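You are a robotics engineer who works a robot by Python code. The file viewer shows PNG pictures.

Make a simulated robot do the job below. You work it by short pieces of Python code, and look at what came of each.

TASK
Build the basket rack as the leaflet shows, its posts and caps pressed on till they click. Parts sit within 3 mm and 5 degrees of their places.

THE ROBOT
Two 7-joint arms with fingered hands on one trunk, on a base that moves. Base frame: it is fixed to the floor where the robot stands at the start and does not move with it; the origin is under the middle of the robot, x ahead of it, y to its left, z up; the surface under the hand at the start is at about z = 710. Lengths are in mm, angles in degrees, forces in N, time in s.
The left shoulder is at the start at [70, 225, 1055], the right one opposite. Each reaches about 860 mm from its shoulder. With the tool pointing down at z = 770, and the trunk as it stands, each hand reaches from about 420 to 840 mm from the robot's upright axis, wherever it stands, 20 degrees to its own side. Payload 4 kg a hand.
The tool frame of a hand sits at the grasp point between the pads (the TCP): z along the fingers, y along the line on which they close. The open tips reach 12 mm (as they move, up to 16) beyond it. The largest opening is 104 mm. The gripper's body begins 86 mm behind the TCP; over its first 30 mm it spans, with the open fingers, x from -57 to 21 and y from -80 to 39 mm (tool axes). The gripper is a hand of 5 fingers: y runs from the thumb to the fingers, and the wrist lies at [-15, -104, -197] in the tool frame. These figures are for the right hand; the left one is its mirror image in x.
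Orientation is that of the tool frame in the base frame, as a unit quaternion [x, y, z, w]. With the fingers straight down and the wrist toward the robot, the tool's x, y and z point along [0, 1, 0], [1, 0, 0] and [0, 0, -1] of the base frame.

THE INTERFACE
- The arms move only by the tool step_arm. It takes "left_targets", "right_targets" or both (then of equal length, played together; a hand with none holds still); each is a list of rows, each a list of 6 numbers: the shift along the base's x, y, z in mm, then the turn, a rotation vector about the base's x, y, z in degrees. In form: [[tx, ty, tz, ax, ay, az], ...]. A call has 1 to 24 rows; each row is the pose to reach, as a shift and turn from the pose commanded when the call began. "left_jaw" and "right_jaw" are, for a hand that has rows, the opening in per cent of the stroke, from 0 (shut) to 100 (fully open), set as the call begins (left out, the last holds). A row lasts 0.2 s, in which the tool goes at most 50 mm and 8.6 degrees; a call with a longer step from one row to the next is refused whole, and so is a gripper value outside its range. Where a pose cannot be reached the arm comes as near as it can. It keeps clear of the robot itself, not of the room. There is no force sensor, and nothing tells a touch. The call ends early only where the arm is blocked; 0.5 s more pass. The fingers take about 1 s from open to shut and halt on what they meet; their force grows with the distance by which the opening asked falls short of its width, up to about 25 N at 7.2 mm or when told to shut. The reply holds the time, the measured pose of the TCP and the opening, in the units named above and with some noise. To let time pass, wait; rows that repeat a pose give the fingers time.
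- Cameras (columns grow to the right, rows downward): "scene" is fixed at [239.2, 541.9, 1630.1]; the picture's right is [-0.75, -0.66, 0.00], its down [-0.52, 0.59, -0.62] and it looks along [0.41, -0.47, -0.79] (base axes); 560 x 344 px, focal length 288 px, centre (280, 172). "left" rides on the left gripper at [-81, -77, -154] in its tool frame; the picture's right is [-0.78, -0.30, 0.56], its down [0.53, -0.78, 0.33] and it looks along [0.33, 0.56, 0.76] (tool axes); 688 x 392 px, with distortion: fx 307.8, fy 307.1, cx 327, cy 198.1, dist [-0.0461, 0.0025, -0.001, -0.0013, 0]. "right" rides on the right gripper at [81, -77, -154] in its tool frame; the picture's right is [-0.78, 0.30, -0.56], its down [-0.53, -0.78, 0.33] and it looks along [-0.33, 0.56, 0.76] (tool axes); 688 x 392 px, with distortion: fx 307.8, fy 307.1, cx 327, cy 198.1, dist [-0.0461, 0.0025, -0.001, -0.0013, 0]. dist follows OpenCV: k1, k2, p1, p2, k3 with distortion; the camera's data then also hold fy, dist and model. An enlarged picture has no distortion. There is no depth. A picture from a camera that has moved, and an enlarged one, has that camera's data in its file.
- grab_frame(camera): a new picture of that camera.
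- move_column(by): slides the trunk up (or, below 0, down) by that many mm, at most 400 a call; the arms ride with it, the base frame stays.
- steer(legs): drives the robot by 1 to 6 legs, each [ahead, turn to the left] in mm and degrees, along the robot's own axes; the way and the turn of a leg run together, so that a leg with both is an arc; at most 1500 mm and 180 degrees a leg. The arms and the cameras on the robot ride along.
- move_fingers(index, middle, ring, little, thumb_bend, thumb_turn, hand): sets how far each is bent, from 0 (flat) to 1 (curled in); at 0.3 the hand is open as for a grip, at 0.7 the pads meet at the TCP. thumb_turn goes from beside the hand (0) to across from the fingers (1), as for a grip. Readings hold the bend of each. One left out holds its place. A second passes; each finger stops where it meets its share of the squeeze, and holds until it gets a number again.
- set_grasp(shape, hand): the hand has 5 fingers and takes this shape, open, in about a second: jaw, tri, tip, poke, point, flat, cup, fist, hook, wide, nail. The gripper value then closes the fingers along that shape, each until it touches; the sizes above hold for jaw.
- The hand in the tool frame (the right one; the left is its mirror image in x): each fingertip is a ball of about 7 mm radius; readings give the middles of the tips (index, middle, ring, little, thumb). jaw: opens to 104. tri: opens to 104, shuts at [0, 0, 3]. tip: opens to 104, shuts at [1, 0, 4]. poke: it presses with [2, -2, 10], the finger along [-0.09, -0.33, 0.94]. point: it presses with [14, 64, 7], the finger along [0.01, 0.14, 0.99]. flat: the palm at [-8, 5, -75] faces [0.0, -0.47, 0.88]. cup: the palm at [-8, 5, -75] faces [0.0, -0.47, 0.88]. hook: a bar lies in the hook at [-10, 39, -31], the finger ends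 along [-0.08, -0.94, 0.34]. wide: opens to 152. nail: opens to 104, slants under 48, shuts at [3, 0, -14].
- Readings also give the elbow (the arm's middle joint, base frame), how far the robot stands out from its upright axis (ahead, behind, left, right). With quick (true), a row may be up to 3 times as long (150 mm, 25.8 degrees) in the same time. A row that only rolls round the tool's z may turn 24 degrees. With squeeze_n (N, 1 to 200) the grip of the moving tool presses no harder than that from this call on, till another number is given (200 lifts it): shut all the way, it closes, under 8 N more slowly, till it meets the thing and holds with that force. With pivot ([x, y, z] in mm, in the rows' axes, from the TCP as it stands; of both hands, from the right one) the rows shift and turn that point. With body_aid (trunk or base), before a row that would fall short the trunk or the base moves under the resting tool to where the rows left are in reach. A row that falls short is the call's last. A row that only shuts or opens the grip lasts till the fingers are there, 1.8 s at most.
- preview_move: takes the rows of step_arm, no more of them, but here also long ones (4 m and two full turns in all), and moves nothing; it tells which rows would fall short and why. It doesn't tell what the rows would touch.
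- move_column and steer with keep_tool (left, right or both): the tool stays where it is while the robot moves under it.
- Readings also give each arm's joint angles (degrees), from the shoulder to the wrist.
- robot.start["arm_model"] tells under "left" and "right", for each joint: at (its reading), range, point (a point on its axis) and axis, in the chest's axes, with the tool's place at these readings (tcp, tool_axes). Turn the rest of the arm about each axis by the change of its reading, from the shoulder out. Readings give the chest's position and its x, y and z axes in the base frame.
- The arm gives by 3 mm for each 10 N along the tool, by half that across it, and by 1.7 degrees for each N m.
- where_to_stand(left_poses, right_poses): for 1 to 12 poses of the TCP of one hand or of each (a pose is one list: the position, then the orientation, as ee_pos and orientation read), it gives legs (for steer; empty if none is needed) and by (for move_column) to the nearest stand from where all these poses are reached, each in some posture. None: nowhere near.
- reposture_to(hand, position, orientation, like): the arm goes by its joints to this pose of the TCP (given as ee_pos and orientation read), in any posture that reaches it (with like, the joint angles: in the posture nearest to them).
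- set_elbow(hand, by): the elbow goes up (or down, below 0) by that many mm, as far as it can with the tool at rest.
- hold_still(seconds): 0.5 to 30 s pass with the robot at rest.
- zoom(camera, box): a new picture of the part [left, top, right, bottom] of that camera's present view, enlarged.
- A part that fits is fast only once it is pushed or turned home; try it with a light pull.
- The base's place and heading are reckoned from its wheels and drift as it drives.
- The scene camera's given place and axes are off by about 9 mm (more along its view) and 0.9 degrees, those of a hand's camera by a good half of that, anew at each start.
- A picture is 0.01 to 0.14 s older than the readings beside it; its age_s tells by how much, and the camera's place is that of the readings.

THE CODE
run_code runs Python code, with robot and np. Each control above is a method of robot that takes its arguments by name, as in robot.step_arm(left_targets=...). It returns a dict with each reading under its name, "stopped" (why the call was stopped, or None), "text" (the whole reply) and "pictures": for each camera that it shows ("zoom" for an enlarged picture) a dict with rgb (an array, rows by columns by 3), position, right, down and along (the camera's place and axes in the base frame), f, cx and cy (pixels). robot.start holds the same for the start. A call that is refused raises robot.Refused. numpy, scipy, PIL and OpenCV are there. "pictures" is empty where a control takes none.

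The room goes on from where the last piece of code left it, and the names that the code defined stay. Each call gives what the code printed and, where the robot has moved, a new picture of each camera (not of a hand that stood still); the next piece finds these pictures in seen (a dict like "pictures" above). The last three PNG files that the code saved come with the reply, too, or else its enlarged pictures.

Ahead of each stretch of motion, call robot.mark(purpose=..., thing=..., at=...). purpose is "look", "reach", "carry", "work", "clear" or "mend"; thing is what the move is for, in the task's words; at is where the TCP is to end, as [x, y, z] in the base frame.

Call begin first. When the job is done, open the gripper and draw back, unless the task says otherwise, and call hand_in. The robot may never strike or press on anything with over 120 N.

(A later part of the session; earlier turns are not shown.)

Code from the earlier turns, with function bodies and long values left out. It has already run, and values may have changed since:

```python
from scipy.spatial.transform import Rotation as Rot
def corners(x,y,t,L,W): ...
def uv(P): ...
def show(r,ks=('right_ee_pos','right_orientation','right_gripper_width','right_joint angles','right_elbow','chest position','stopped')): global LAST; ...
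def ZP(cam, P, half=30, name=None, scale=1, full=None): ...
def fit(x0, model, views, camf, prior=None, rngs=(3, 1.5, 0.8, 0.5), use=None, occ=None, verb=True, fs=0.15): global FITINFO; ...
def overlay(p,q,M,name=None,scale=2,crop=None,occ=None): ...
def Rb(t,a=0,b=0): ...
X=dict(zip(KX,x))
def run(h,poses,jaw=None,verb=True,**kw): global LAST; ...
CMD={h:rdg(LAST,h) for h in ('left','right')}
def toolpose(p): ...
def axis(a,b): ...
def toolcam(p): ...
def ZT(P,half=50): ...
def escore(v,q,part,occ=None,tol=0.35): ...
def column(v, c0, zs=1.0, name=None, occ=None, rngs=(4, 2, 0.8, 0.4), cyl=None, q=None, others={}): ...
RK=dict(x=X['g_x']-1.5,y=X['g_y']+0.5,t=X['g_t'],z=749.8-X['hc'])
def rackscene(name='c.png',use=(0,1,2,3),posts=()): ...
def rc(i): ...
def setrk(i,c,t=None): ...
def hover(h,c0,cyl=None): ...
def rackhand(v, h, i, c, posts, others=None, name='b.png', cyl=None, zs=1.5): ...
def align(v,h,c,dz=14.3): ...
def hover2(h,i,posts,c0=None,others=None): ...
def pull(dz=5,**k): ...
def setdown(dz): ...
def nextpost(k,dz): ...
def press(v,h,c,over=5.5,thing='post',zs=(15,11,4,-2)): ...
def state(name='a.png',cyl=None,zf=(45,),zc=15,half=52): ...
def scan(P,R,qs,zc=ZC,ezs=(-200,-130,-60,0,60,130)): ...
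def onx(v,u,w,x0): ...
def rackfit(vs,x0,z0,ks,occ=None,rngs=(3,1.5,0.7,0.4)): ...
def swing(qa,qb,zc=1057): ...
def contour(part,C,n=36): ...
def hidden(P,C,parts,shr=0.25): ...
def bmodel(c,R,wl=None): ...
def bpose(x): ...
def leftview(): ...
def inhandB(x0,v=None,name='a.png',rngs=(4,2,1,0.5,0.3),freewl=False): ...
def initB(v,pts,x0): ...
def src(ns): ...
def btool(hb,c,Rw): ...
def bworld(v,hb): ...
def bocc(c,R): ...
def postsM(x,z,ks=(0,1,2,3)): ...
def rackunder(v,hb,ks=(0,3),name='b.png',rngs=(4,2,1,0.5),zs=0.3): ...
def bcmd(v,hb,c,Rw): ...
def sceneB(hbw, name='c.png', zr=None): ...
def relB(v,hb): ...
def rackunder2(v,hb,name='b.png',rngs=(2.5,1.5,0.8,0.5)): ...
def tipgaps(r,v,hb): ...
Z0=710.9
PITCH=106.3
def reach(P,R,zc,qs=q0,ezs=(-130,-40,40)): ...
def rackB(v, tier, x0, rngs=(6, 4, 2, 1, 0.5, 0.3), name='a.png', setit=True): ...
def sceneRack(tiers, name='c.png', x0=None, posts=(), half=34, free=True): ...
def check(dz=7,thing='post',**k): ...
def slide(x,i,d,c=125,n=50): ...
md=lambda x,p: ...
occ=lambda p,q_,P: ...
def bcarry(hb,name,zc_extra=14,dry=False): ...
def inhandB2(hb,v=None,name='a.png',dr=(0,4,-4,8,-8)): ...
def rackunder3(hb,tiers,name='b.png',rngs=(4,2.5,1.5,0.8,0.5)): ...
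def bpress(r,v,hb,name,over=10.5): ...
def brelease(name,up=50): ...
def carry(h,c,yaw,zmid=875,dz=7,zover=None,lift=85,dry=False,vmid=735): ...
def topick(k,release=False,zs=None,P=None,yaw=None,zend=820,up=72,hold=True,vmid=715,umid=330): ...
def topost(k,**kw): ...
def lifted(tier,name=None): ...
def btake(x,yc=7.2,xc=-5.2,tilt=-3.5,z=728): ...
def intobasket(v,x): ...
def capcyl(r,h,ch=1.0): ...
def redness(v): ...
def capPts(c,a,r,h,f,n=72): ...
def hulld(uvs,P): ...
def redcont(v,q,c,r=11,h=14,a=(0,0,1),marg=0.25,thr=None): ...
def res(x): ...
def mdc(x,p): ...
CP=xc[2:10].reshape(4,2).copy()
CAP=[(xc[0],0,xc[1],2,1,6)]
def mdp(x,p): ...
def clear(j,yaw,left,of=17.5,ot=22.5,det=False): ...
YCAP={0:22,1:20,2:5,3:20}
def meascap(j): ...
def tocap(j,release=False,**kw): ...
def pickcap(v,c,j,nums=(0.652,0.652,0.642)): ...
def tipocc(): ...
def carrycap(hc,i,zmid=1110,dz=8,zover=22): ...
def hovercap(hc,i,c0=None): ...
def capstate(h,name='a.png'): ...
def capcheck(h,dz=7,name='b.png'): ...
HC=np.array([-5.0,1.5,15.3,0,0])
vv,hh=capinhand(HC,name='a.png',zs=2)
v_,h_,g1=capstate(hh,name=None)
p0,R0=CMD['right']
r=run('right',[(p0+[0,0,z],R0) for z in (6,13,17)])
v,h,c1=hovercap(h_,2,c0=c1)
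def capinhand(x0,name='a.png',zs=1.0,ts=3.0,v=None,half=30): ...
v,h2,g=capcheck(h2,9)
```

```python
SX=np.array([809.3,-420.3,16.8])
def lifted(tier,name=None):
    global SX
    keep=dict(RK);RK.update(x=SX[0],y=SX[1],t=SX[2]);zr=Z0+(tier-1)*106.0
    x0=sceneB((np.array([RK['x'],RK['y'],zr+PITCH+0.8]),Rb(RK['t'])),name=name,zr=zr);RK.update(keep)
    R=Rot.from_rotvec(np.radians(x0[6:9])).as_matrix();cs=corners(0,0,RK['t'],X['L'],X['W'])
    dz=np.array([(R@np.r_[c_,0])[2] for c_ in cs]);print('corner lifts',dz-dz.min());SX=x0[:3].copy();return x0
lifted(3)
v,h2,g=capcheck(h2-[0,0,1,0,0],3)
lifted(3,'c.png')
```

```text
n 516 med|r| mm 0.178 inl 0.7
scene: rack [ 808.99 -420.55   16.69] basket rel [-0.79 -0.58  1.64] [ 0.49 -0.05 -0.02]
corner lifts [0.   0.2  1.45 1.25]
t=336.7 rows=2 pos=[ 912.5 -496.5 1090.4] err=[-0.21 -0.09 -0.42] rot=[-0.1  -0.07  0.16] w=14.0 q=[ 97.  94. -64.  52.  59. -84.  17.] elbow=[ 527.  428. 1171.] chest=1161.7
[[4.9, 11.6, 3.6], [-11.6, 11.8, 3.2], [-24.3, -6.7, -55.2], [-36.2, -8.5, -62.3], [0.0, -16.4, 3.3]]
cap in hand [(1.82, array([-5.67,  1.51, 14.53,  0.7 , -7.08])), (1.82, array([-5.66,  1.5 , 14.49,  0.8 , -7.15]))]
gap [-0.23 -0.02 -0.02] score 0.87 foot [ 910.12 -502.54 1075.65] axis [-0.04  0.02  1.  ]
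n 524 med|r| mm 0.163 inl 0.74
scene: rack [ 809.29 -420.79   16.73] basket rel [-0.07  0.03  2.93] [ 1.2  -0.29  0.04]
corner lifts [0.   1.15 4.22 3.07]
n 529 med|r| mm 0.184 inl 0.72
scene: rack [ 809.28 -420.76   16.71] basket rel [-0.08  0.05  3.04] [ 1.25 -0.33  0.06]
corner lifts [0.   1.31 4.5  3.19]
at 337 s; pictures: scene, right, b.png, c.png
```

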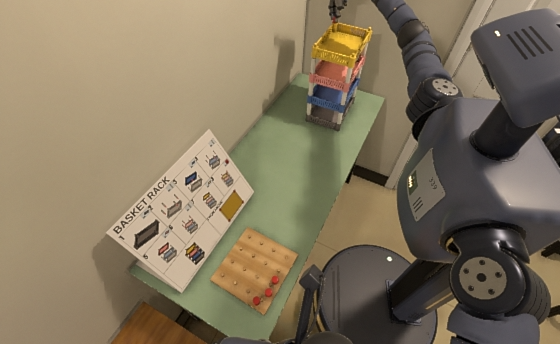

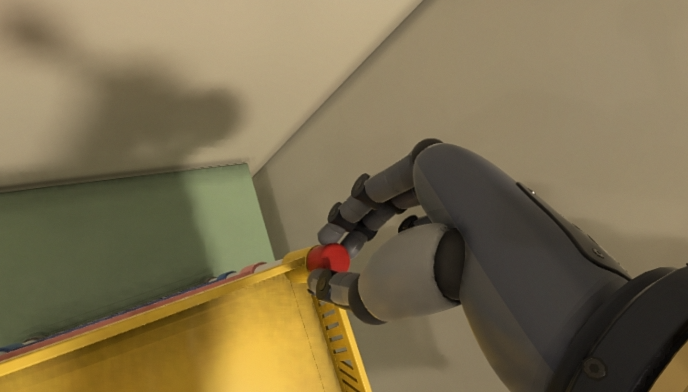

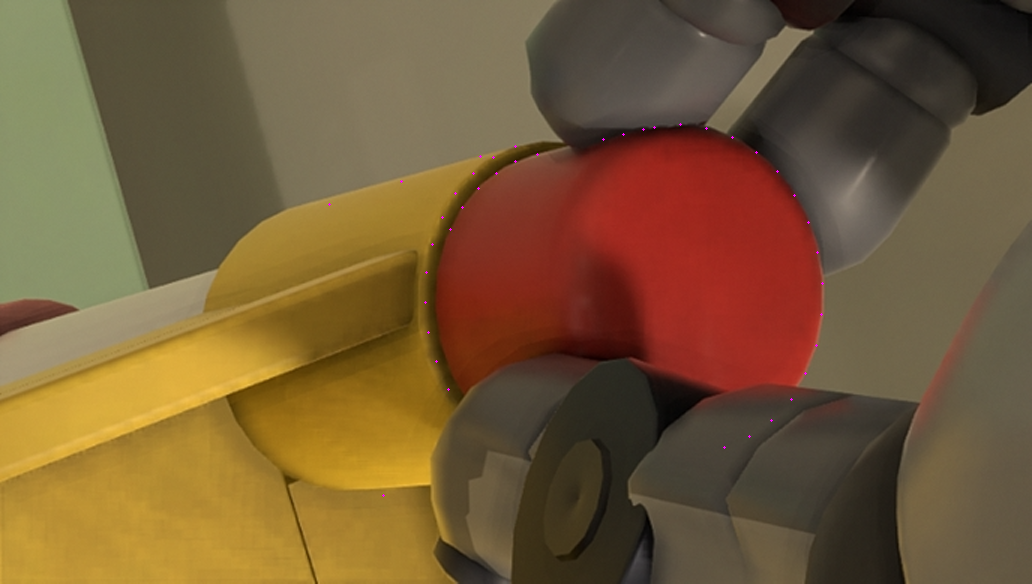

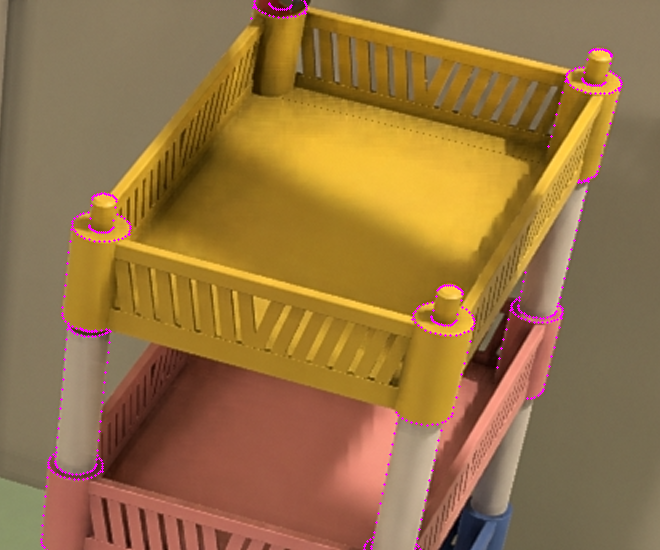

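```python
setdown(5)
x0=lifted(3)
j=2;v,c=tocap(j,release=True,up=42,zs=1122,umid=300,vmid=740);print(c)
x0=lifted(3,'c.png')
```

```text
t=337.4 rows=1 pos=[ 911.9 -496.9 1086. ] err=[-0.81 -0.49  0.18] rot=[-0.2  -0.13  0.17] w=13.9 q=[ 96.  94. -64.  52.  60. -83.  17.] elbow=[ 533.  428. 1168.] chest=1161.8
n 509 med|r| mm 0.163 inl 0.73
scene: rack [ 809.02 -420.6    16.71] basket rel [-0.76 -0.62  1.01] [ 0.11 -0.05 -0.01]
corner lifts [0.   0.2  0.47 0.27]
25 [[710.0, 758.0, 1086.0], [709.0, 758.0, 1115.0], [667.0, 756.0, 1127.0], [619.0, 754.0, 1127.0], [571.0, 752.0, 1126.0], [-133.0, 546.0, 831.0], [-171.0, 530.0, 806.0], [-209.0, 519.0, 778.0], [-235.0, 518.0, 757.0]]
t=338.0 rows=1 pos=[ 912.1 -497.  1085.9] err=[-0.61 -0.59  0.08] rot=[-0.2  -0.13  0.17] w=12.6 q=[ 96.  94. -64.  52.  60. -83.  17.] elbow=[ 530.  428. 1169.] chest=1161.7
t=343.3 rows=24 pos=[441.2 358.3 758.2] err=[-1.1   0.49  1.2 ] rot=[-0.25  0.23 -0.06] w=28.1 q=[  61.  -10.  -98.   80.   32. -105.  124.] elbow=[  47.  537. 1004.] chest=1163.8
[[8.0, 22.7, 3.9], [-9.0, 21.3, 3.6], [-24.3, -6.7, -55.2], [-36.2, -8.5, -62.3], [-0.2, -22.3, 3.3]]
n 185 med|r| mm 0.099 inl 0.91
shift [ 0.8   2.94 -0.69] cap moved [ 0.08 -0.01]
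[444.31 350.09 720.29]
n 503 med|r| mm 0.161 inl 0.75
scene: rack [ 809.08 -420.58   16.73] basket rel [-0.6  -0.55  0.95] [ 0.08 -0.05 -0.02]
corner lifts [0.   0.19 0.4  0.21]
at 343 s; pictures: scene, right, a.png, c.png
```

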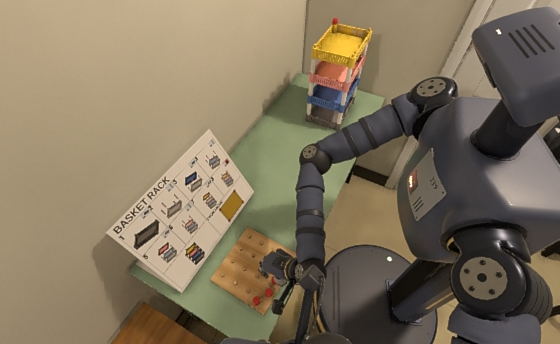

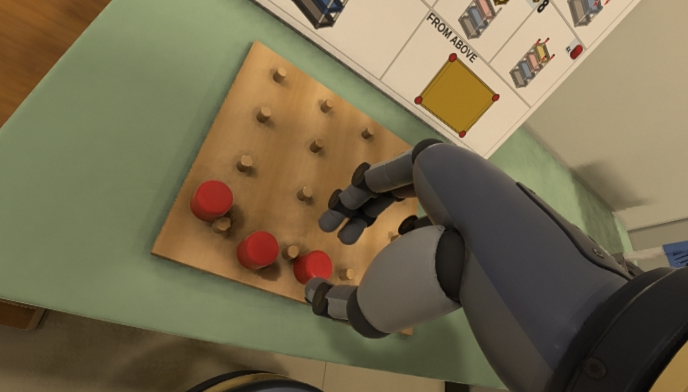

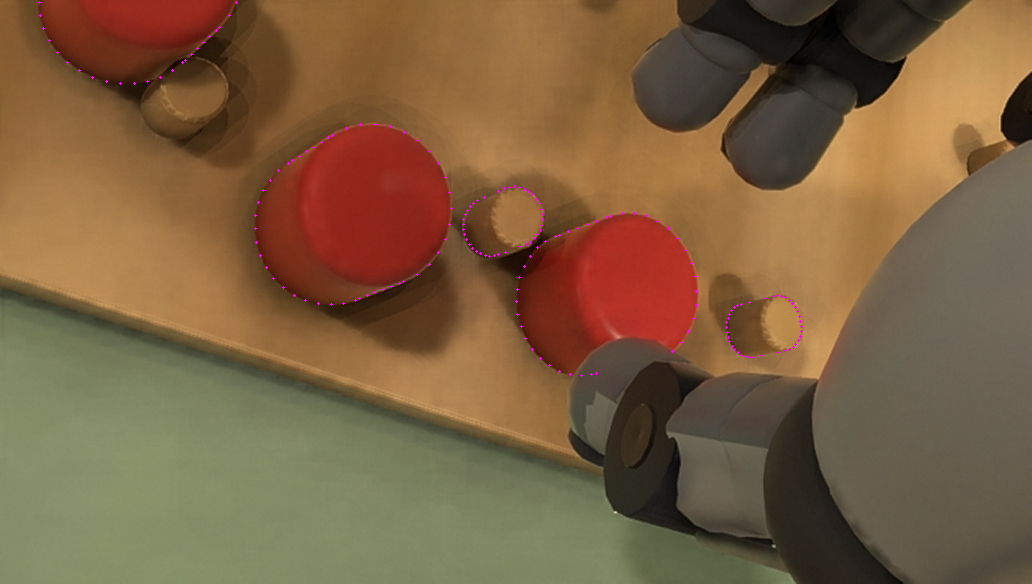

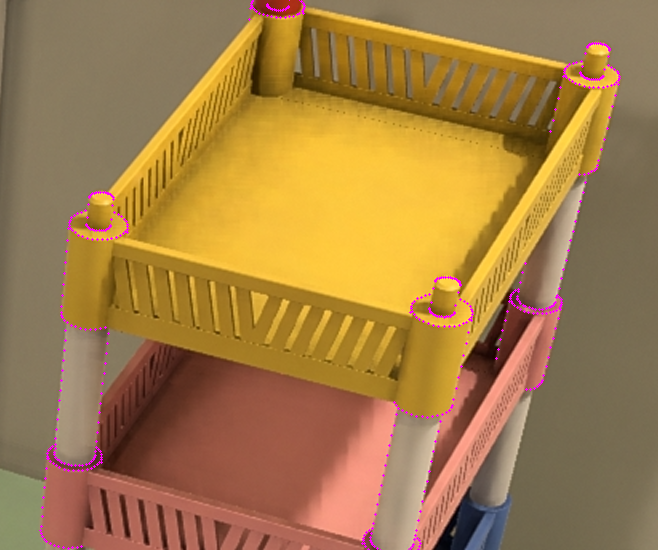

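```python
NUM=(0.665,0.665,0.675)
RK.update(x=SX[0]+1,y=SX[1]+0.5,t=SX[2],z=1030.8)
pickcap(v,c,j,NUM)
v,hc=capinhand(HC,name='b.png');p,R=toolpose(v);print(p+R@hc[:3],c)
i=1;r=None
if abs(hc[3:]).max()<10 and abs(hc[2]-15)<3: r=carrycap(hc,i)
if r: v,h,c1=hovercap(hc,i)
```

```text
t=344.3 rows=3 pos=[441.6 353.  733.8] err=[-0.69 -1.67 -0.21] rot=[-0.39  0.07 -0.06] w=28.1 q=[  55.  -10.  -96.   78.   25. -104.  121.] elbow=[ 53. 523. 977.] chest=1164.1
{'time_s': 345.6, 'right_fingertips': [[5.7, 12.2, 4.6], [-10.6, 12.4, 2.9], [-24.3, -6.7, -55.2], [-36.2, -8.5, -62.3], [0.6, -17.5, 4.2]], 'right_bend': [0.66, 0.67, 0.95, 0.96, 0.67, 1.0], 'right_gripper_width': 14.6}
cap in hand [(1.76, array([-6.06,  0.78, 13.96,  0.97, -1.36])), (1.75, array([-6.06,  0.79, 13.96,  0.96, -1.41]))]
[442.47 348.29 720.32] [444.31 350.09 720.29]
24 [[-232.0, 517.0, 762.0], [-206.0, 531.0, 799.0], [-169.0, 550.0, 826.0], [-133.0, 569.0, 853.0], [-96.0, 587.0, 881.0], [-60.0, 606.0, 908.0], [-23.0, 625.0, 935.0], [14.0, 644.0, 963.0], [50.0, 663.0, 990.0], [87.0, 681.0, 1017.0], [127.0, 695.0, 1042.0], [170.0, 706.0, 1064.0], [216.0, 712.0, 1082.0], [263.0, 714.0, 1097.0], [311.0, 710.0, 1107.0], [359.0, 702.0, 1114.0], [407.0, 691.0, 1117.0], [455.0, 678.0, 1119.0], [502.0, 664.0, 1120.0], [550.0, 651.0, 1122.0], [597.0, 638.0, 1124.0], [645.0, 625.0, 1125.0], [692.0, 615.0, 1119.0], [718.0, 613.0, 1105.0]]
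every row is in reach
right fingertips at the last pose, as now bent (base frame): [[787.0, -544.0, 1075.0], [776.0, -557.0, 1076.0], [753.0, -557.0, 1134.0], [746.0, -565.0, 1141.0], [761.0, -530.0, 
t=350.9 rows=24 pos=[ 773.1 -541.3 1104.3] err=[-1.32 -0.76 -0.39] rot=[ 0.03 -0.16  0.16] w=13.8 q=[101. 119. -67.  83.  60. -92.  32.] elbow=[ 552.  291. 1144.] chest=1161.7
[[5.7, 12.2, 4.6], [-10.2, 12.5, 3.2], [-24.3, -6.7, -55.2], [-36.2, -8.5, -62.3], [-1.4, -16.1, 3.8]]
cap in hand [(1.99, array([-5.65,  1.13, 12.8 ,  0.65,  0.17])), (1.99, array([-5.66,  1.13, 12.8 ,  0.66,  0.21]))]
column [(0.53, array([ 769.29, -543.31, 1070.08])), (0.52, array([ 769.3 , -543.33, 1070.03]))]
foot-col [ 1.34 -1.33 21.01] axis [ 0.02 -0.02  1.  ] col-expected [-1.73  1.98 -0.24]
at 351 s; pictures: scene, right, b.png, a.png
```

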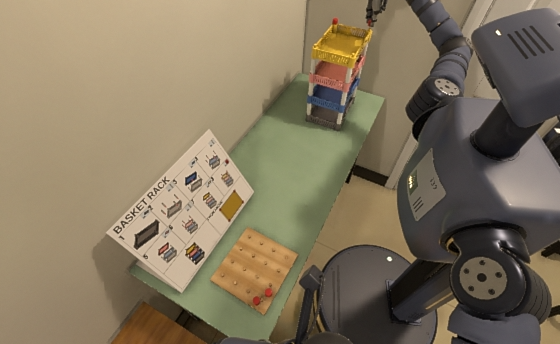

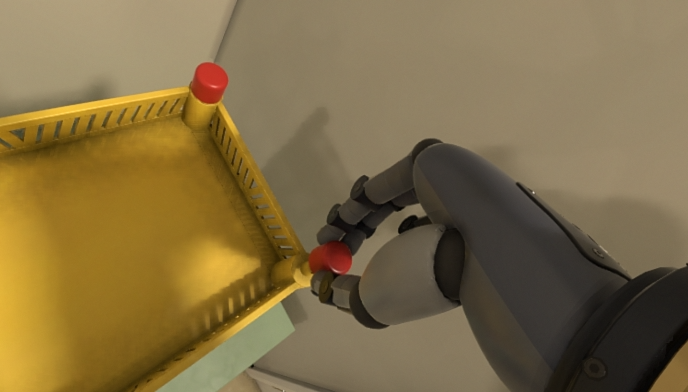

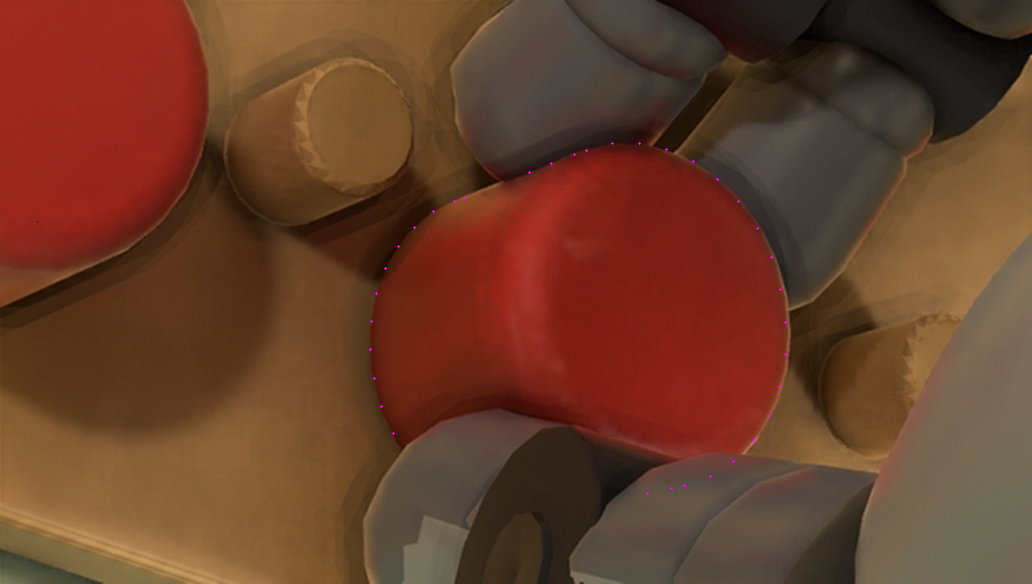

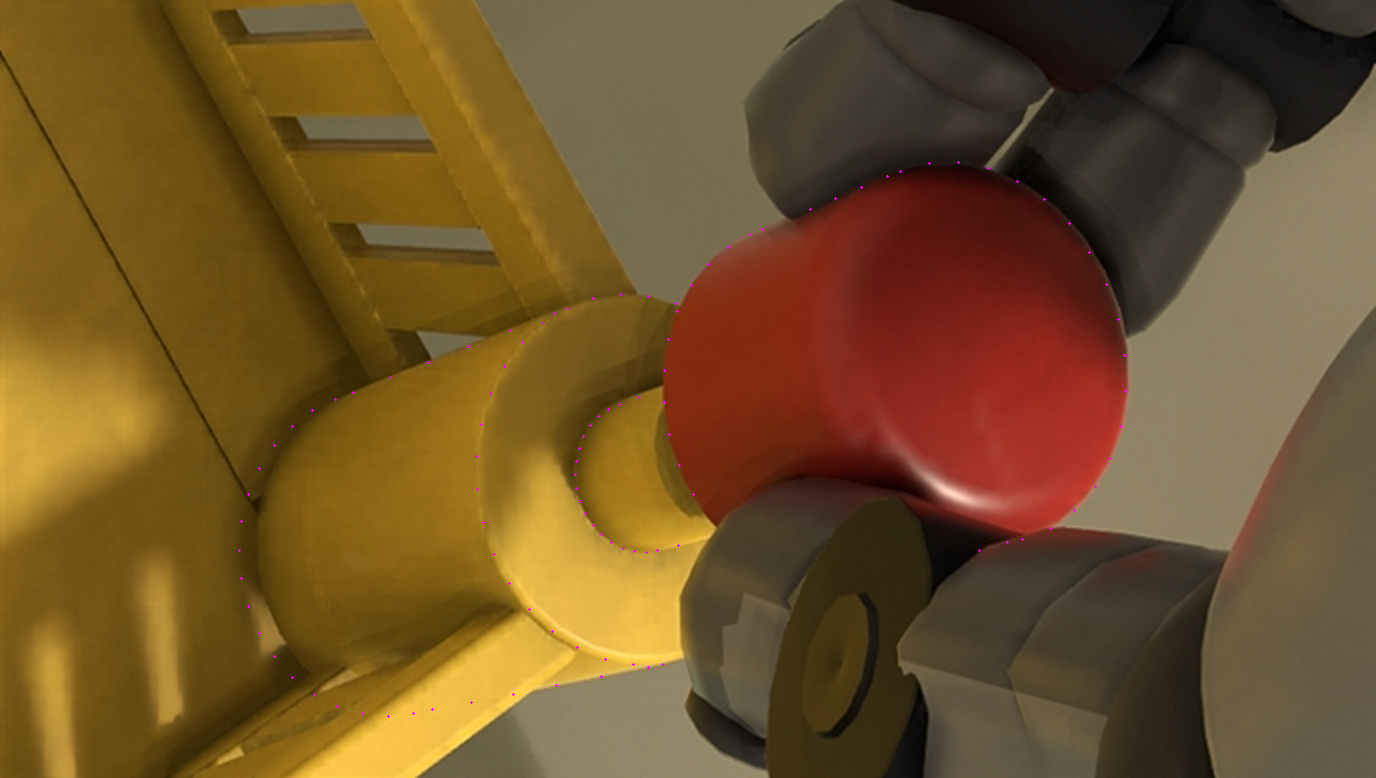

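```python
press(v,h,c1,over=7,thing='cap',zs=(17,14.5,10,4,-2))
ez=LAST['right_ee_pos'][2]-CMD['right'][0][2]
v,h2,g=capstate(h+[0,0,-2,0,0]);print('ez',ez)
if g<1.6: v,h2,g=capcheck(h2,float(np.clip(ez,3,6))+5)
```

```text
t=352.6 rows=6 pos=[ 773.4 -538.4 1081.8] err=[0.53 0.5  5.19] rot=[-0.12 -0.29  0.15] w=13.8 q=[104. 121. -73.  88.  58. -88.  34.] elbow=[ 549.  277. 1129.] chest=1163.4
[[6.0, 10.3, 4.1], [-10.9, 14.3, 4.2], [-24.3, -6.7, -55.2], [-36.2, -8.5, -62.3], [-1.4, -16.1, 3.8]]
cap in hand [(1.84, array([-5.8 ,  0.82, 10.52,  0.82, -0.3 ])), (1.84, array([-5.85,  0.84, 10.67,  0.62,  0.15]))]
gap [-0.18 -0.07 -0.07] score 0.92 foot [ 769.19 -543.16 1070.64] axis [-0.01  0.01  1.  ]
ez 5.193104312319974
t=353.5 rows=2 pos=[ 772.  -539.4 1087. ] err=[-0.87 -0.5   0.2 ] rot=[-0.06  0.12  0.15] w=13.9 q=[104. 121. -72.  87.  58. -89.  34.] elbow=[ 552.  281. 1133.] chest=1162.7
[[6.0, 10.3, 4.1], [-11.8, 12.7, 4.5], [-24.3, -6.7, -55.2], [-36.2, -8.5, -62.3], [-0.5, -16.9, 3.7]]
cap in hand [(1.87, array([-5.5 ,  0.05, 11.07,  1.04, -0.65])), (1.82, array([-5.6 ,  0.1 , 11.29,  0.92, -0.22]))]
gap [-0.15 -0.07 -0.06] score 0.89 foot [ 769.3  -543.51 1075.39] axis [-0.    0.02  1.  ]
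n 486 med|r| mm 0.198 inl 0.67
scene: rack [ 808.43 -421.07   16.78] basket rel [-0.87 -0.41  1.18] [-0.18 -0.1  -0.09]
corner lifts [0.47 0.87 0.4  0.  ]
at 353 s; pictures: scene, right, a.png, b.png
```

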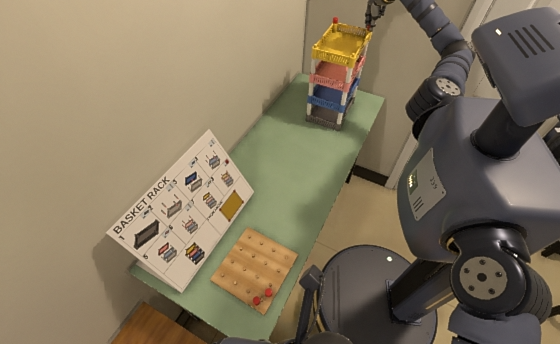

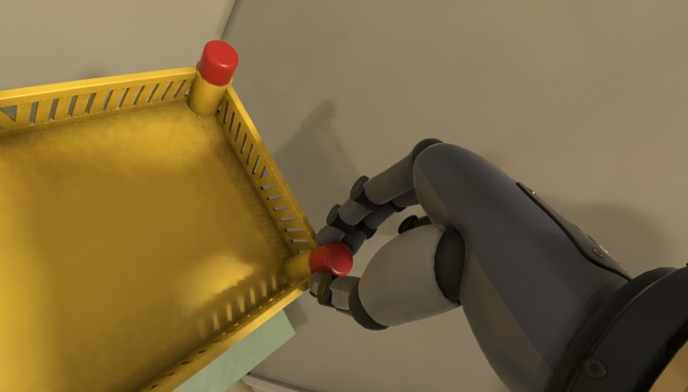

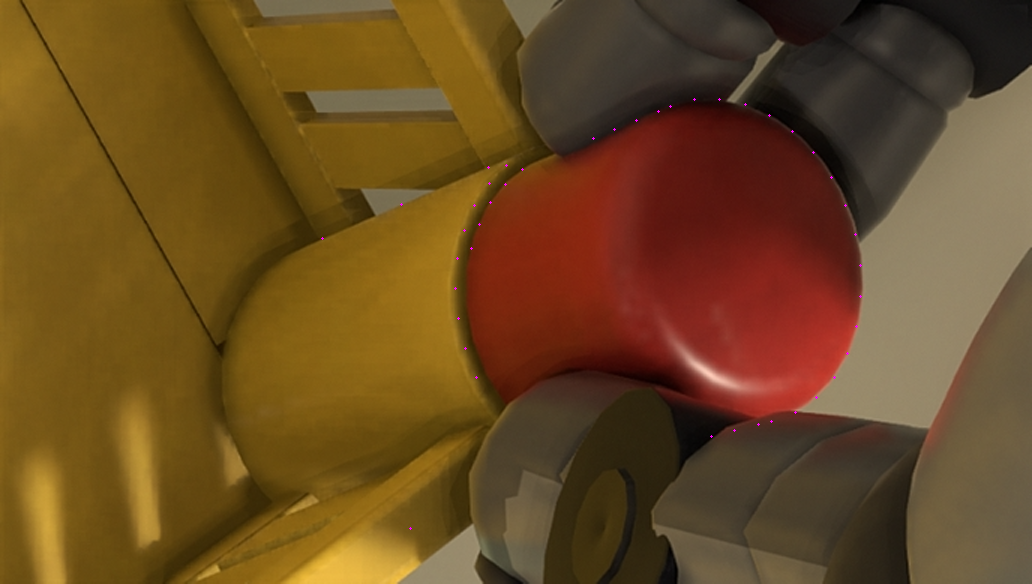

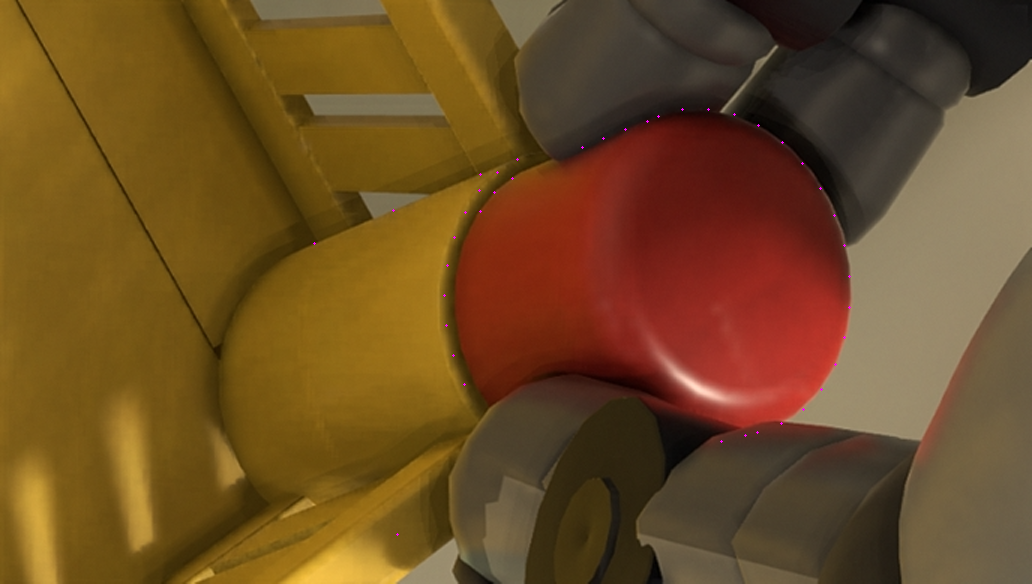

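```python
lifted(3,'c.png');lifted(2)
SX=np.array([808.5,-421,16.8])
f=robot.grab_frame(camera='right')['pictures']['right'];f['cam']='right'
# yellow basket's tilt from the hand camera: capped far corner and this one
w2=ZP('right',rc(2)+[0,0,5],34,full=f);w2['thr']=0
cc=column(w2,rc(2)+[0,0,1],zs=3,name='b.png',cyl=[(X['rc'],-X['hc'],0,1,0,5),(CAP[0][0],0.5,CAP[0][2]+0.5,2,1,4)]);print(cc,rc(2))
```

```text
n 490 med|r| mm 0.197 inl 0.65
scene: rack [ 808.44 -421.08   16.78] basket rel [-0.86 -0.4   1.08] [-0.19 -0.07 -0.08]
corner lifts [0.48 0.74 0.26 0.  ]
n 444 med|r| mm 0.238 inl 0.58
scene: rack [ 808.15 -419.95   16.98] basket rel [-0.58 -0.42  0.82] [ 0.3   0.02 -0.07]
corner lifts [0.07 0.   0.77 0.84]
column [(0.88, array([ 908.56, -500.87, 1075.07])), (0.64, array([ 912.42, -502.83, 1071.55]))]
[ 908.56 -500.87 1075.07] [ 911.69 -503.01 1070.32]
at 353 s; pictures: c.png, b.png
```

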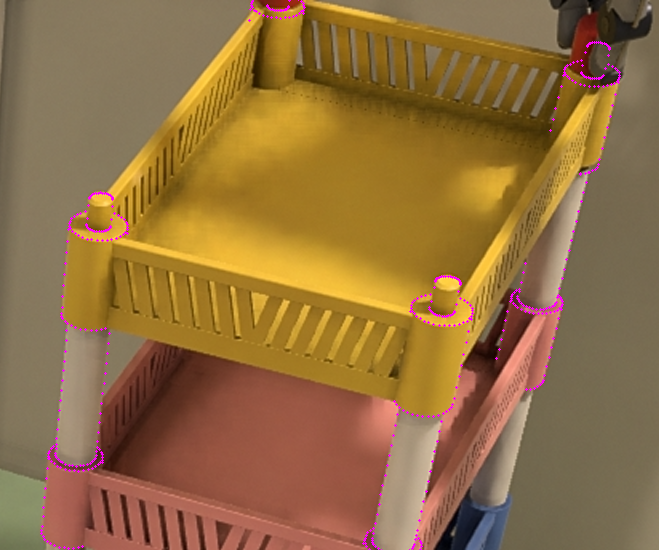

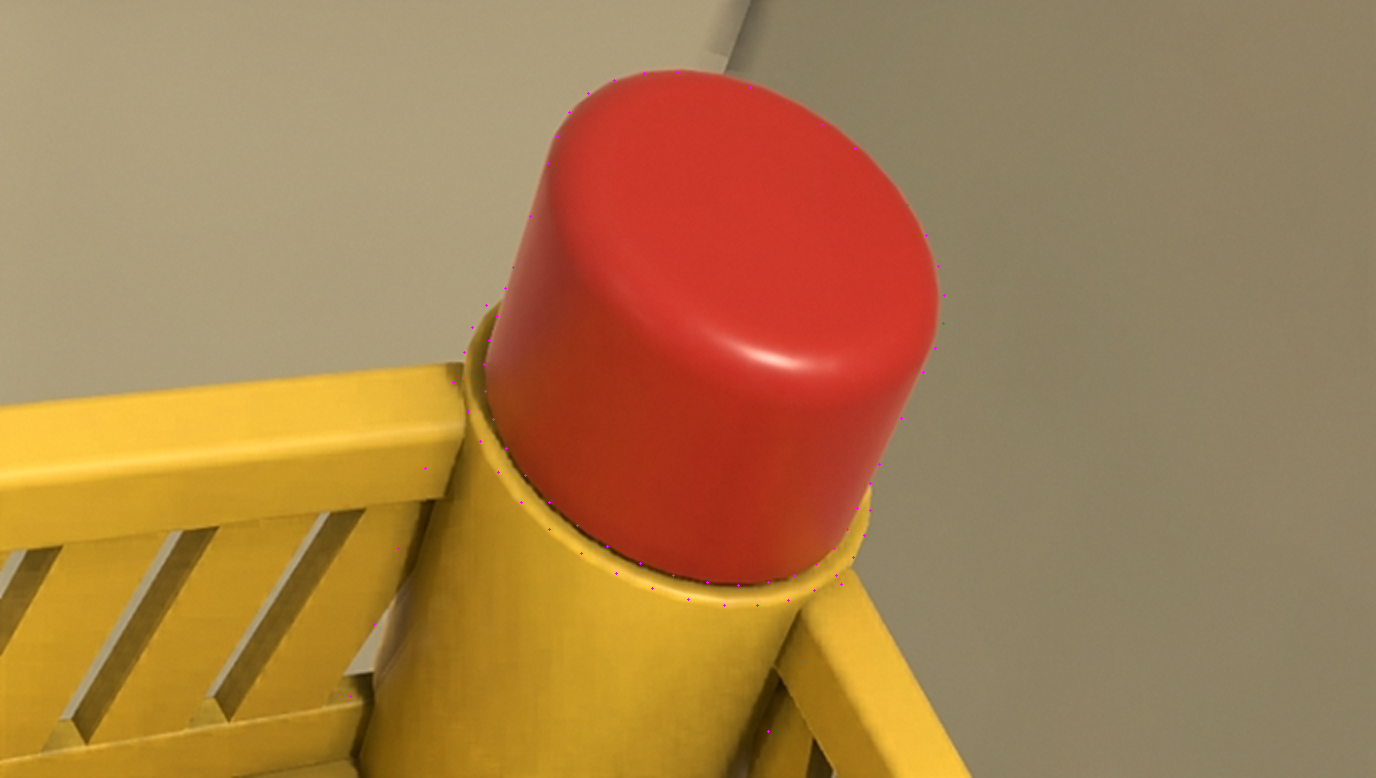

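```python
def tocap(j,release=False,**kw):
    if release:
        p0,R0=CMD['right'];robot.mark(purpose='clear',thing='cap',at=(p0+[0,0,40]).round().tolist())
        r=run('right',[(p0,R0)]*2,jaw=34);print(r['right_fingertips'])
    robot.mark(purpose='reach',thing='cap',at=[*CP[j].round(),735])
    ps=topick(None,release=release,hold=False,P=CP[j],yaw=YCAP[j],zend=757,**kw);print(len(ps),[uv(p_).round().tolist() for p_,R_ in ps[:4]+ps[-3:]])
    r=run('right',ps,jaw=28);print(r['right_fingertips'])
    return meascap(j)
setdown(5.5)
j=1;v,c=tocap(j,release=True,up=45,zs=1122,umid=300,vmid=740);print(c)
x0=lifted(3,'c.png')
```

```text
t=354.2 rows=1 pos=[ 772.8 -539.7 1081.4] err=[-0.07 -0.8   0.1 ] rot=[-0.01  0.01  0.15] w=13.6 q=[104. 121. -73.  87.  58. -88.  34.] elbow=[ 551.  277. 1132.] chest=1162.9
t=355.7 rows=2 pos=[ 773.4 -539.9 1081. ] err=[ 0.53 -1.   -0.3 ] rot=[-0.    0.27  0.15] w=33.6 q=[104. 121. -73.  87.  58. -88.  34.] elbow=[ 551.  277. 1133.] chest=1162.8
[[8.3, 24.9, 4.4], [-8.8, 25.9, 3.2], [-24.3, -6.7, -55.2], [-36.2, -8.5, -62.3], [0.4, -25.9, 3.4]]
25 [[716.0, 612.0, 1110.0], [677.0, 624.0, 1126.0], [631.0, 638.0, 1125.0], [585.0, 652.0, 1125.0], [-211.0, 527.0, 805.0], [-250.0, 517.0, 778.0], [-276.0, 516.0, 757.0]]
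t=359.5 rows=13 pos=[ 710.9    4.3 1046.4] err=[0.88 0.96 1.66] rot=[-0.23 -0.26 -0.14] w=29.2 q=[  94.   68.  -78.  132.   65. -112.  100.] elbow=[ 448.  550. 1178.] chest=1162.6
t=362.4 rows=12 pos=[428.9 397.9 756.3] err=[-0.6   0.81 -0.7 ] rot=[ 0.12 -0.23 -0.21] w=29.3 q=[ 60. -13. -98.  76.  27. -96. 110.] elbow=[  35.  526. 1005.] chest=1164.1
[[9.2, 21.5, 4.1], [-9.0, 22.1, 3.9], [-25.2, -6.3, -55.9], [-36.2, -8.5, -62.3], [0.3, -22.4, 2.9]]
n 141 med|r| mm 0.092 inl 0.91
shift [ 0.    1.14 -0.24] cap moved [0.07 0.07]
[433.44 392.1  719.84]
n 475 med|r| mm 0.174 inl 0.7
scene: rack [ 808.42 -421.03   16.8 ] basket rel [-0.57 -0.04  1.28] [ 0.04 -0.19  0.09]
corner lifts [0.   0.73 0.83 0.1 ]
at 362 s; pictures: scene, right, a.png, c.png
```

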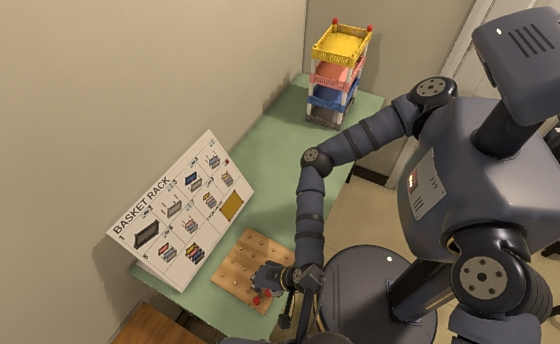

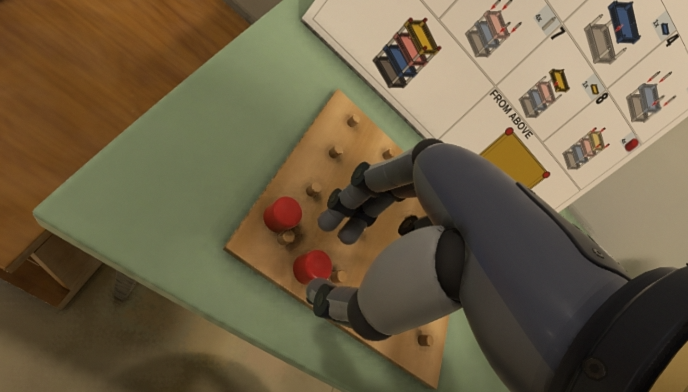

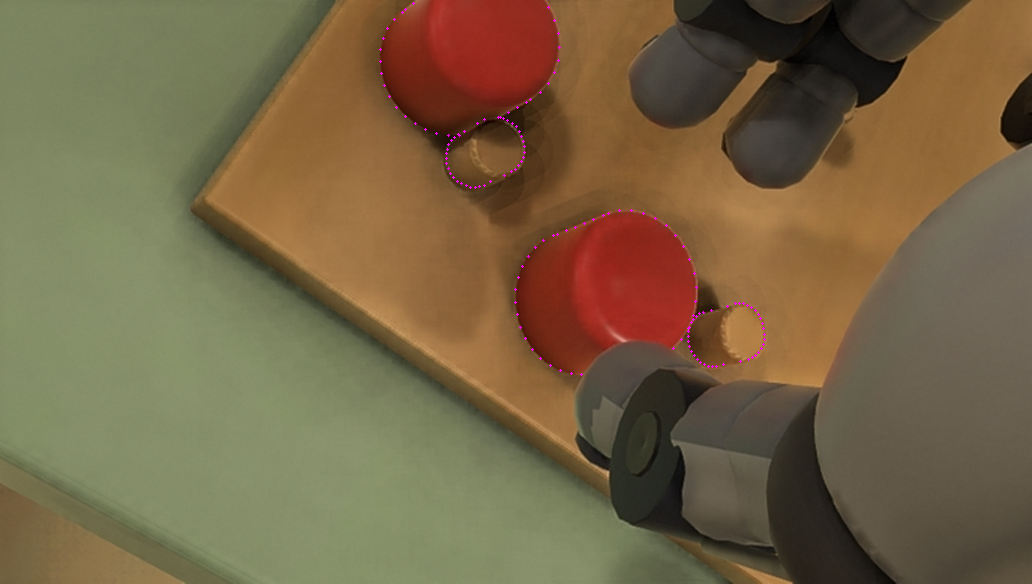

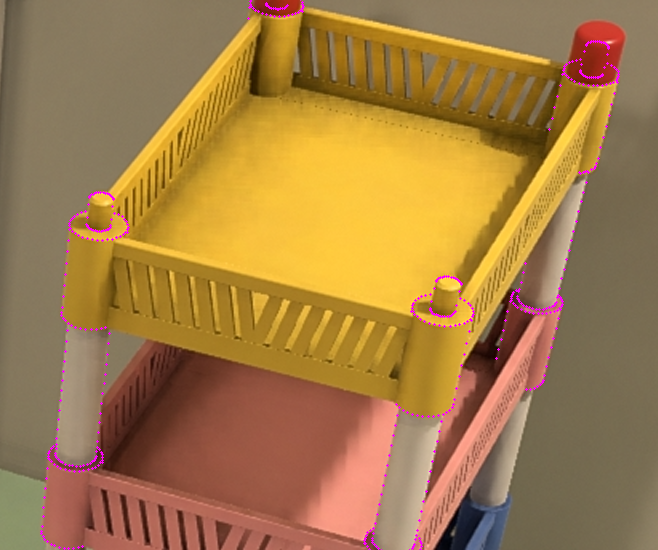

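```python
HC=np.array([-5.0,1.5,15.8,0,0])
RK.update(x=SX[0]+0.5,y=SX[1]+1,t=SX[2],z=1030.8)
pickcap(v,c,j,NUM)
v,hc=capinhand(HC,name='b.png');p,R=toolpose(v);print(p+R@hc[:3],c)
i=3;r=None
if abs(hc[3:]).max()<10 and abs(hc[2]-15)<3: r=carrycap(hc,i)
if r: v,h,c1=hovercap(hc,i)
```

```text
t=364.0 rows=3 pos=[430.2 395.2 735.3] err=[0.02 0.37 0.24] rot=[ 0.07 -0.36 -0.21] w=29.3 q=[ 55. -12. -96.  74.  21. -94. 107.] elbow=[ 44. 512. 978.] chest=1164.2
{'time_s': 365.2, 'right_fingertips': [[7.2, 13.5, 5.0], [-11.1, 13.0, 5.6], [-25.2, -6.3, -55.9], [-36.2, -8.5, -62.3], [1.2, -14.3, 3.5]], 'right_bend': [0.63, 0.65, 0.95, 0.96, 0.68, 1.0], 'right_gripper_width': 14.7}
cap in hand [(1.89, array([-3.37,  1.65, 14.56,  0.56, -1.14])), (1.89, array([-3.38,  1.65, 14.55,  0.59, -1.19]))]
[433.47 391.93 720.56] [433.44 392.1  719.84]
21 [[-274.0, 516.0, 757.0], [-256.0, 524.0, 792.0], [-218.0, 542.0, 818.0], [-180.0, 560.0, 844.0], [-143.0, 578.0, 869.0], [-105.0, 596.0, 895.0], [-67.0, 614.0, 921.0], [-30.0, 631.0, 946.0], [8.0, 649.0, 972.0], [46.0, 667.0, 998.0], [84.0, 685.0, 1023.0], [123.0, 701.0, 1047.0], [164.0, 716.0, 1069.0], [208.0, 728.0, 1088.0], [253.0, 738.0, 1103.0], [300.0, 744.0, 1114.0], [349.0, 746.0, 1119.0], [398.0, 746.0, 1123.0], [446.0, 747.0, 1124.0], [482.0, 747.0, 1114.0], [496.0, 747.0, 1105.0]]
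every row is in reach
right fingertips at the last pose, as now bent (base frame): [[863.0, -290.0, 1075.0], [856.0, -306.0, 1075.0], [833.0, -313.0, 1136.0], [829.0, -324.0, 1142.0], [834.0, -285.0, 
t=369.9 rows=21 pos=[ 848.4 -291.4 1105.4] err=[ 0.76 -0.13  0.17] rot=[-0.01  0.03  0.05] w=14.1 q=[114. 100. -84. 100.  62. -97.  48.] elbow=[ 542.  399. 1150.] chest=1161.9
[[6.8, 13.0, 7.3], [-10.2, 13.4, 4.1], [-25.2, -6.3, -55.9], [-36.2, -8.5, -62.3], [1.5, -14.7, 4.4]]
cap in hand [(1.64, array([-4.51,  3.41, 14.85,  4.25, -0.65])), (1.58, array([-4.52,  3.42, 14.92,  4.09, -0.46]))]
column [(0.68, array([ 848.3, -293.6, 1069.9])), (0.68, array([ 848.3 , -293.6 , 1069.91]))]
foot-col [ 1.96 -1.59 19.99] axis [0.03 0.06 1.  ] col-expected [ 0.48  1.18 -0.42]
at 370 s; pictures: scene, right, b.png, a.png
```

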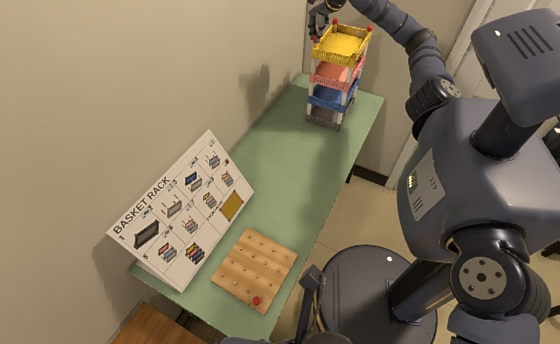

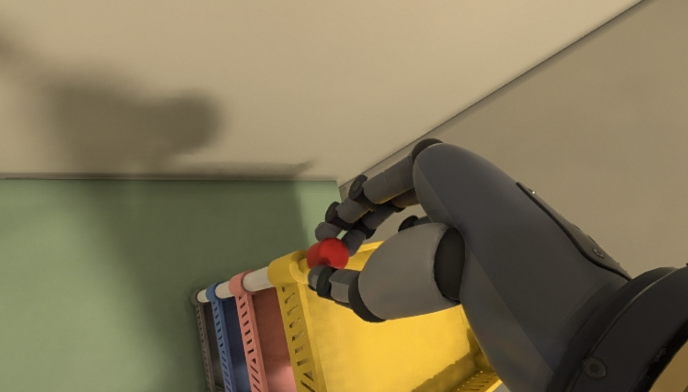

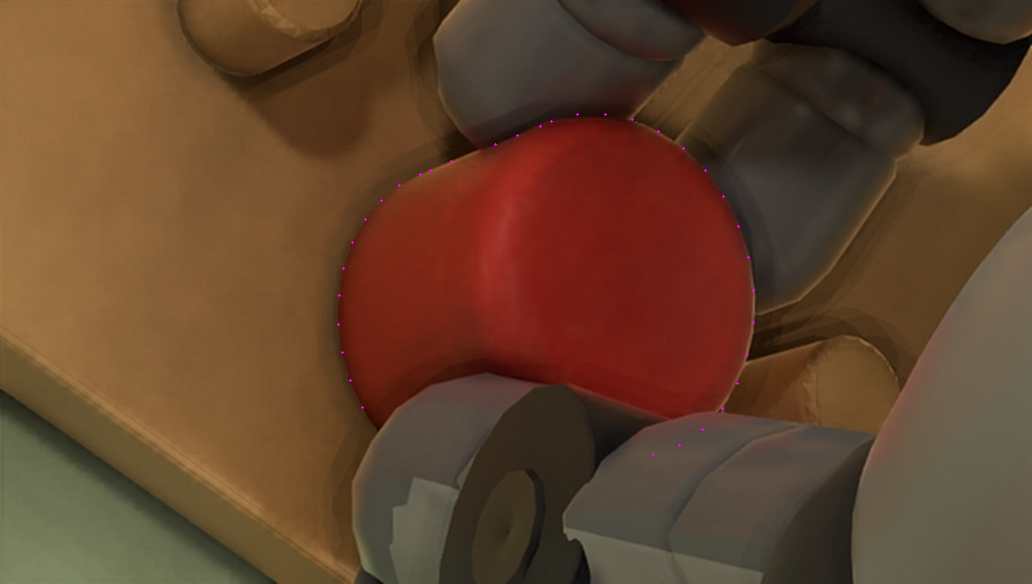

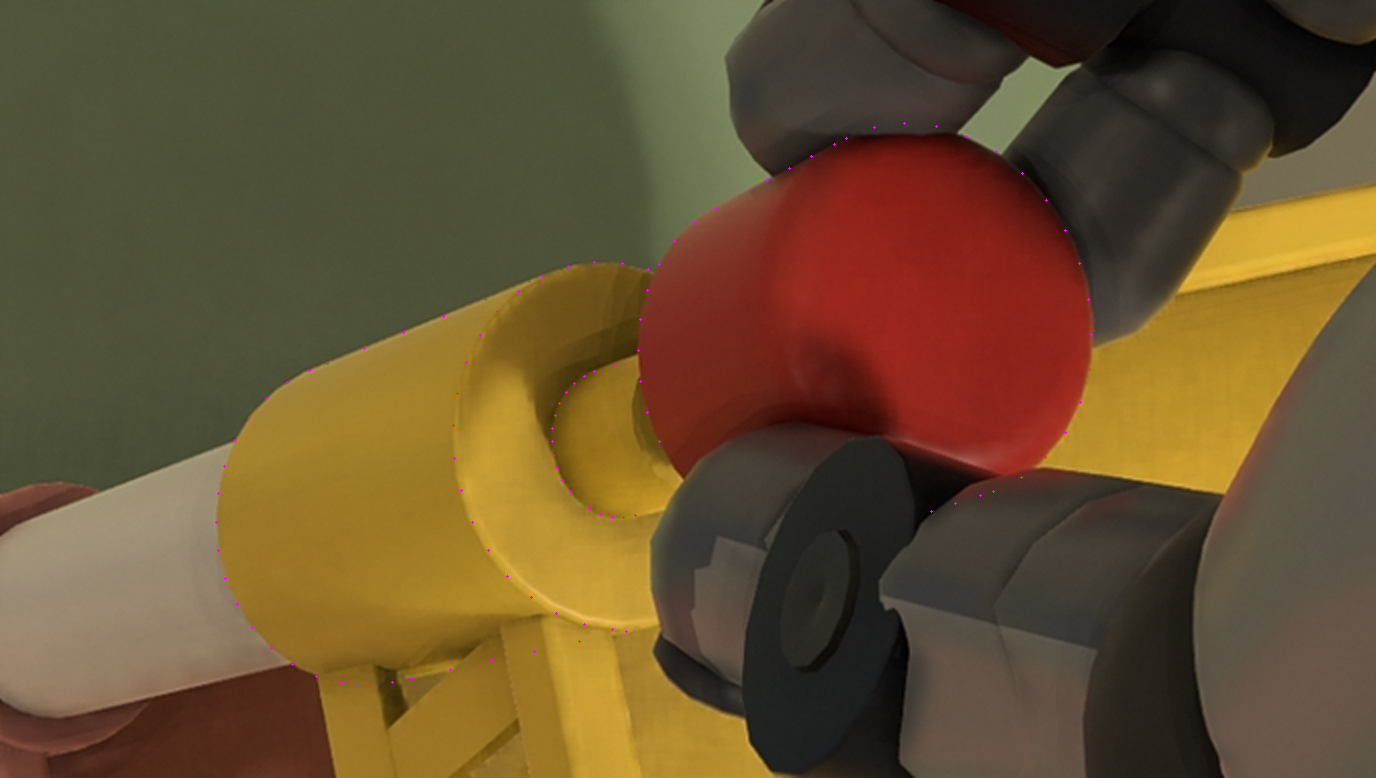

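```python
press(v,h,c1,over=7,thing='cap',zs=(17,14.5,10,4,-2))
ez=LAST['right_ee_pos'][2]-CMD['right'][0][2]
v,h2,g=capstate(h+[0,0,-2,0,0]);print('ez',ez)
if g<1.6: v,h2,g=capcheck(h2,float(np.clip(ez,3,6))+4.5);lifted(3,'c.png')
```

```text
t=371.4 rows=6 pos=[ 845.7 -291.2 1084.2] err=[ 0.49 -0.68  5.75] rot=[-0.06 -0.47  0.06] w=13.6 q=[112. 104. -86. 104.  63. -91.  51.] elbow=[ 546.  380. 1139.] chest=1162.6
[[6.8, 13.0, 7.3], [-11.3, 13.7, 4.0], [-25.2, -6.3, -55.9], [-36.2, -8.5, -62.3], [2.0, -12.4, 5.0]]
cap in hand [(1.78, array([-4.25,  3.6 , 13.01,  4.17,  0.22])), (1.74, array([-4.2 ,  3.55, 12.88,  4.31, -0.01]))]
gap [-0.2  -0.01  0.  ] score 0.99 foot [ 845.77 -293.88 1070.78] axis [ 0. -0.  1.]
ez 5.7480619558186845
t=372.4 rows=2 pos=[ 844.7 -291.  1088.3] err=[-0.51 -0.48 -0.4 ] rot=[-0.04  0.1   0.08] w=13.8 q=[112. 104. -85. 103.  63. -92.  50.] elbow=[ 545.  380. 1144.] chest=1161.3
[[7.0, 15.4, 6.1], [-11.3, 13.7, 4.0], [-25.2, -6.3, -55.9], [-36.2, -8.5, -62.3], [2.0, -12.4, 5.0]]
cap in hand [(1.71, array([-4.15,  3.74, 13.96,  3.62, -1.28])), (1.7, array([-4.21,  3.76, 14.14,  3.35, -0.55]))]
gap [-0.44  0.    0.  ] score 0.86 foot [ 847.95 -294.7  1074.33] axis [-0.01 -0.01  1.  ]
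n 500 med|r| mm 0.244 inl 0.56
scene: rack [ 808.5  -420.91   16.9 ] basket rel [-1.05 -0.23  2.96] [0.19 0.52 0.28]
corner lifts [1.95 0.   0.5  2.45]
n 494 med|r| mm 0.25 inl 0.55
scene: rack [ 808.5  -420.89   16.9 ] basket rel [-1.13 -0.25  3.01] [0.2  0.53 0.27]
corner lifts [2.   0.   0.52 2.52]
at 372 s; pictures: scene, right, a.png, b.png, c.png
```

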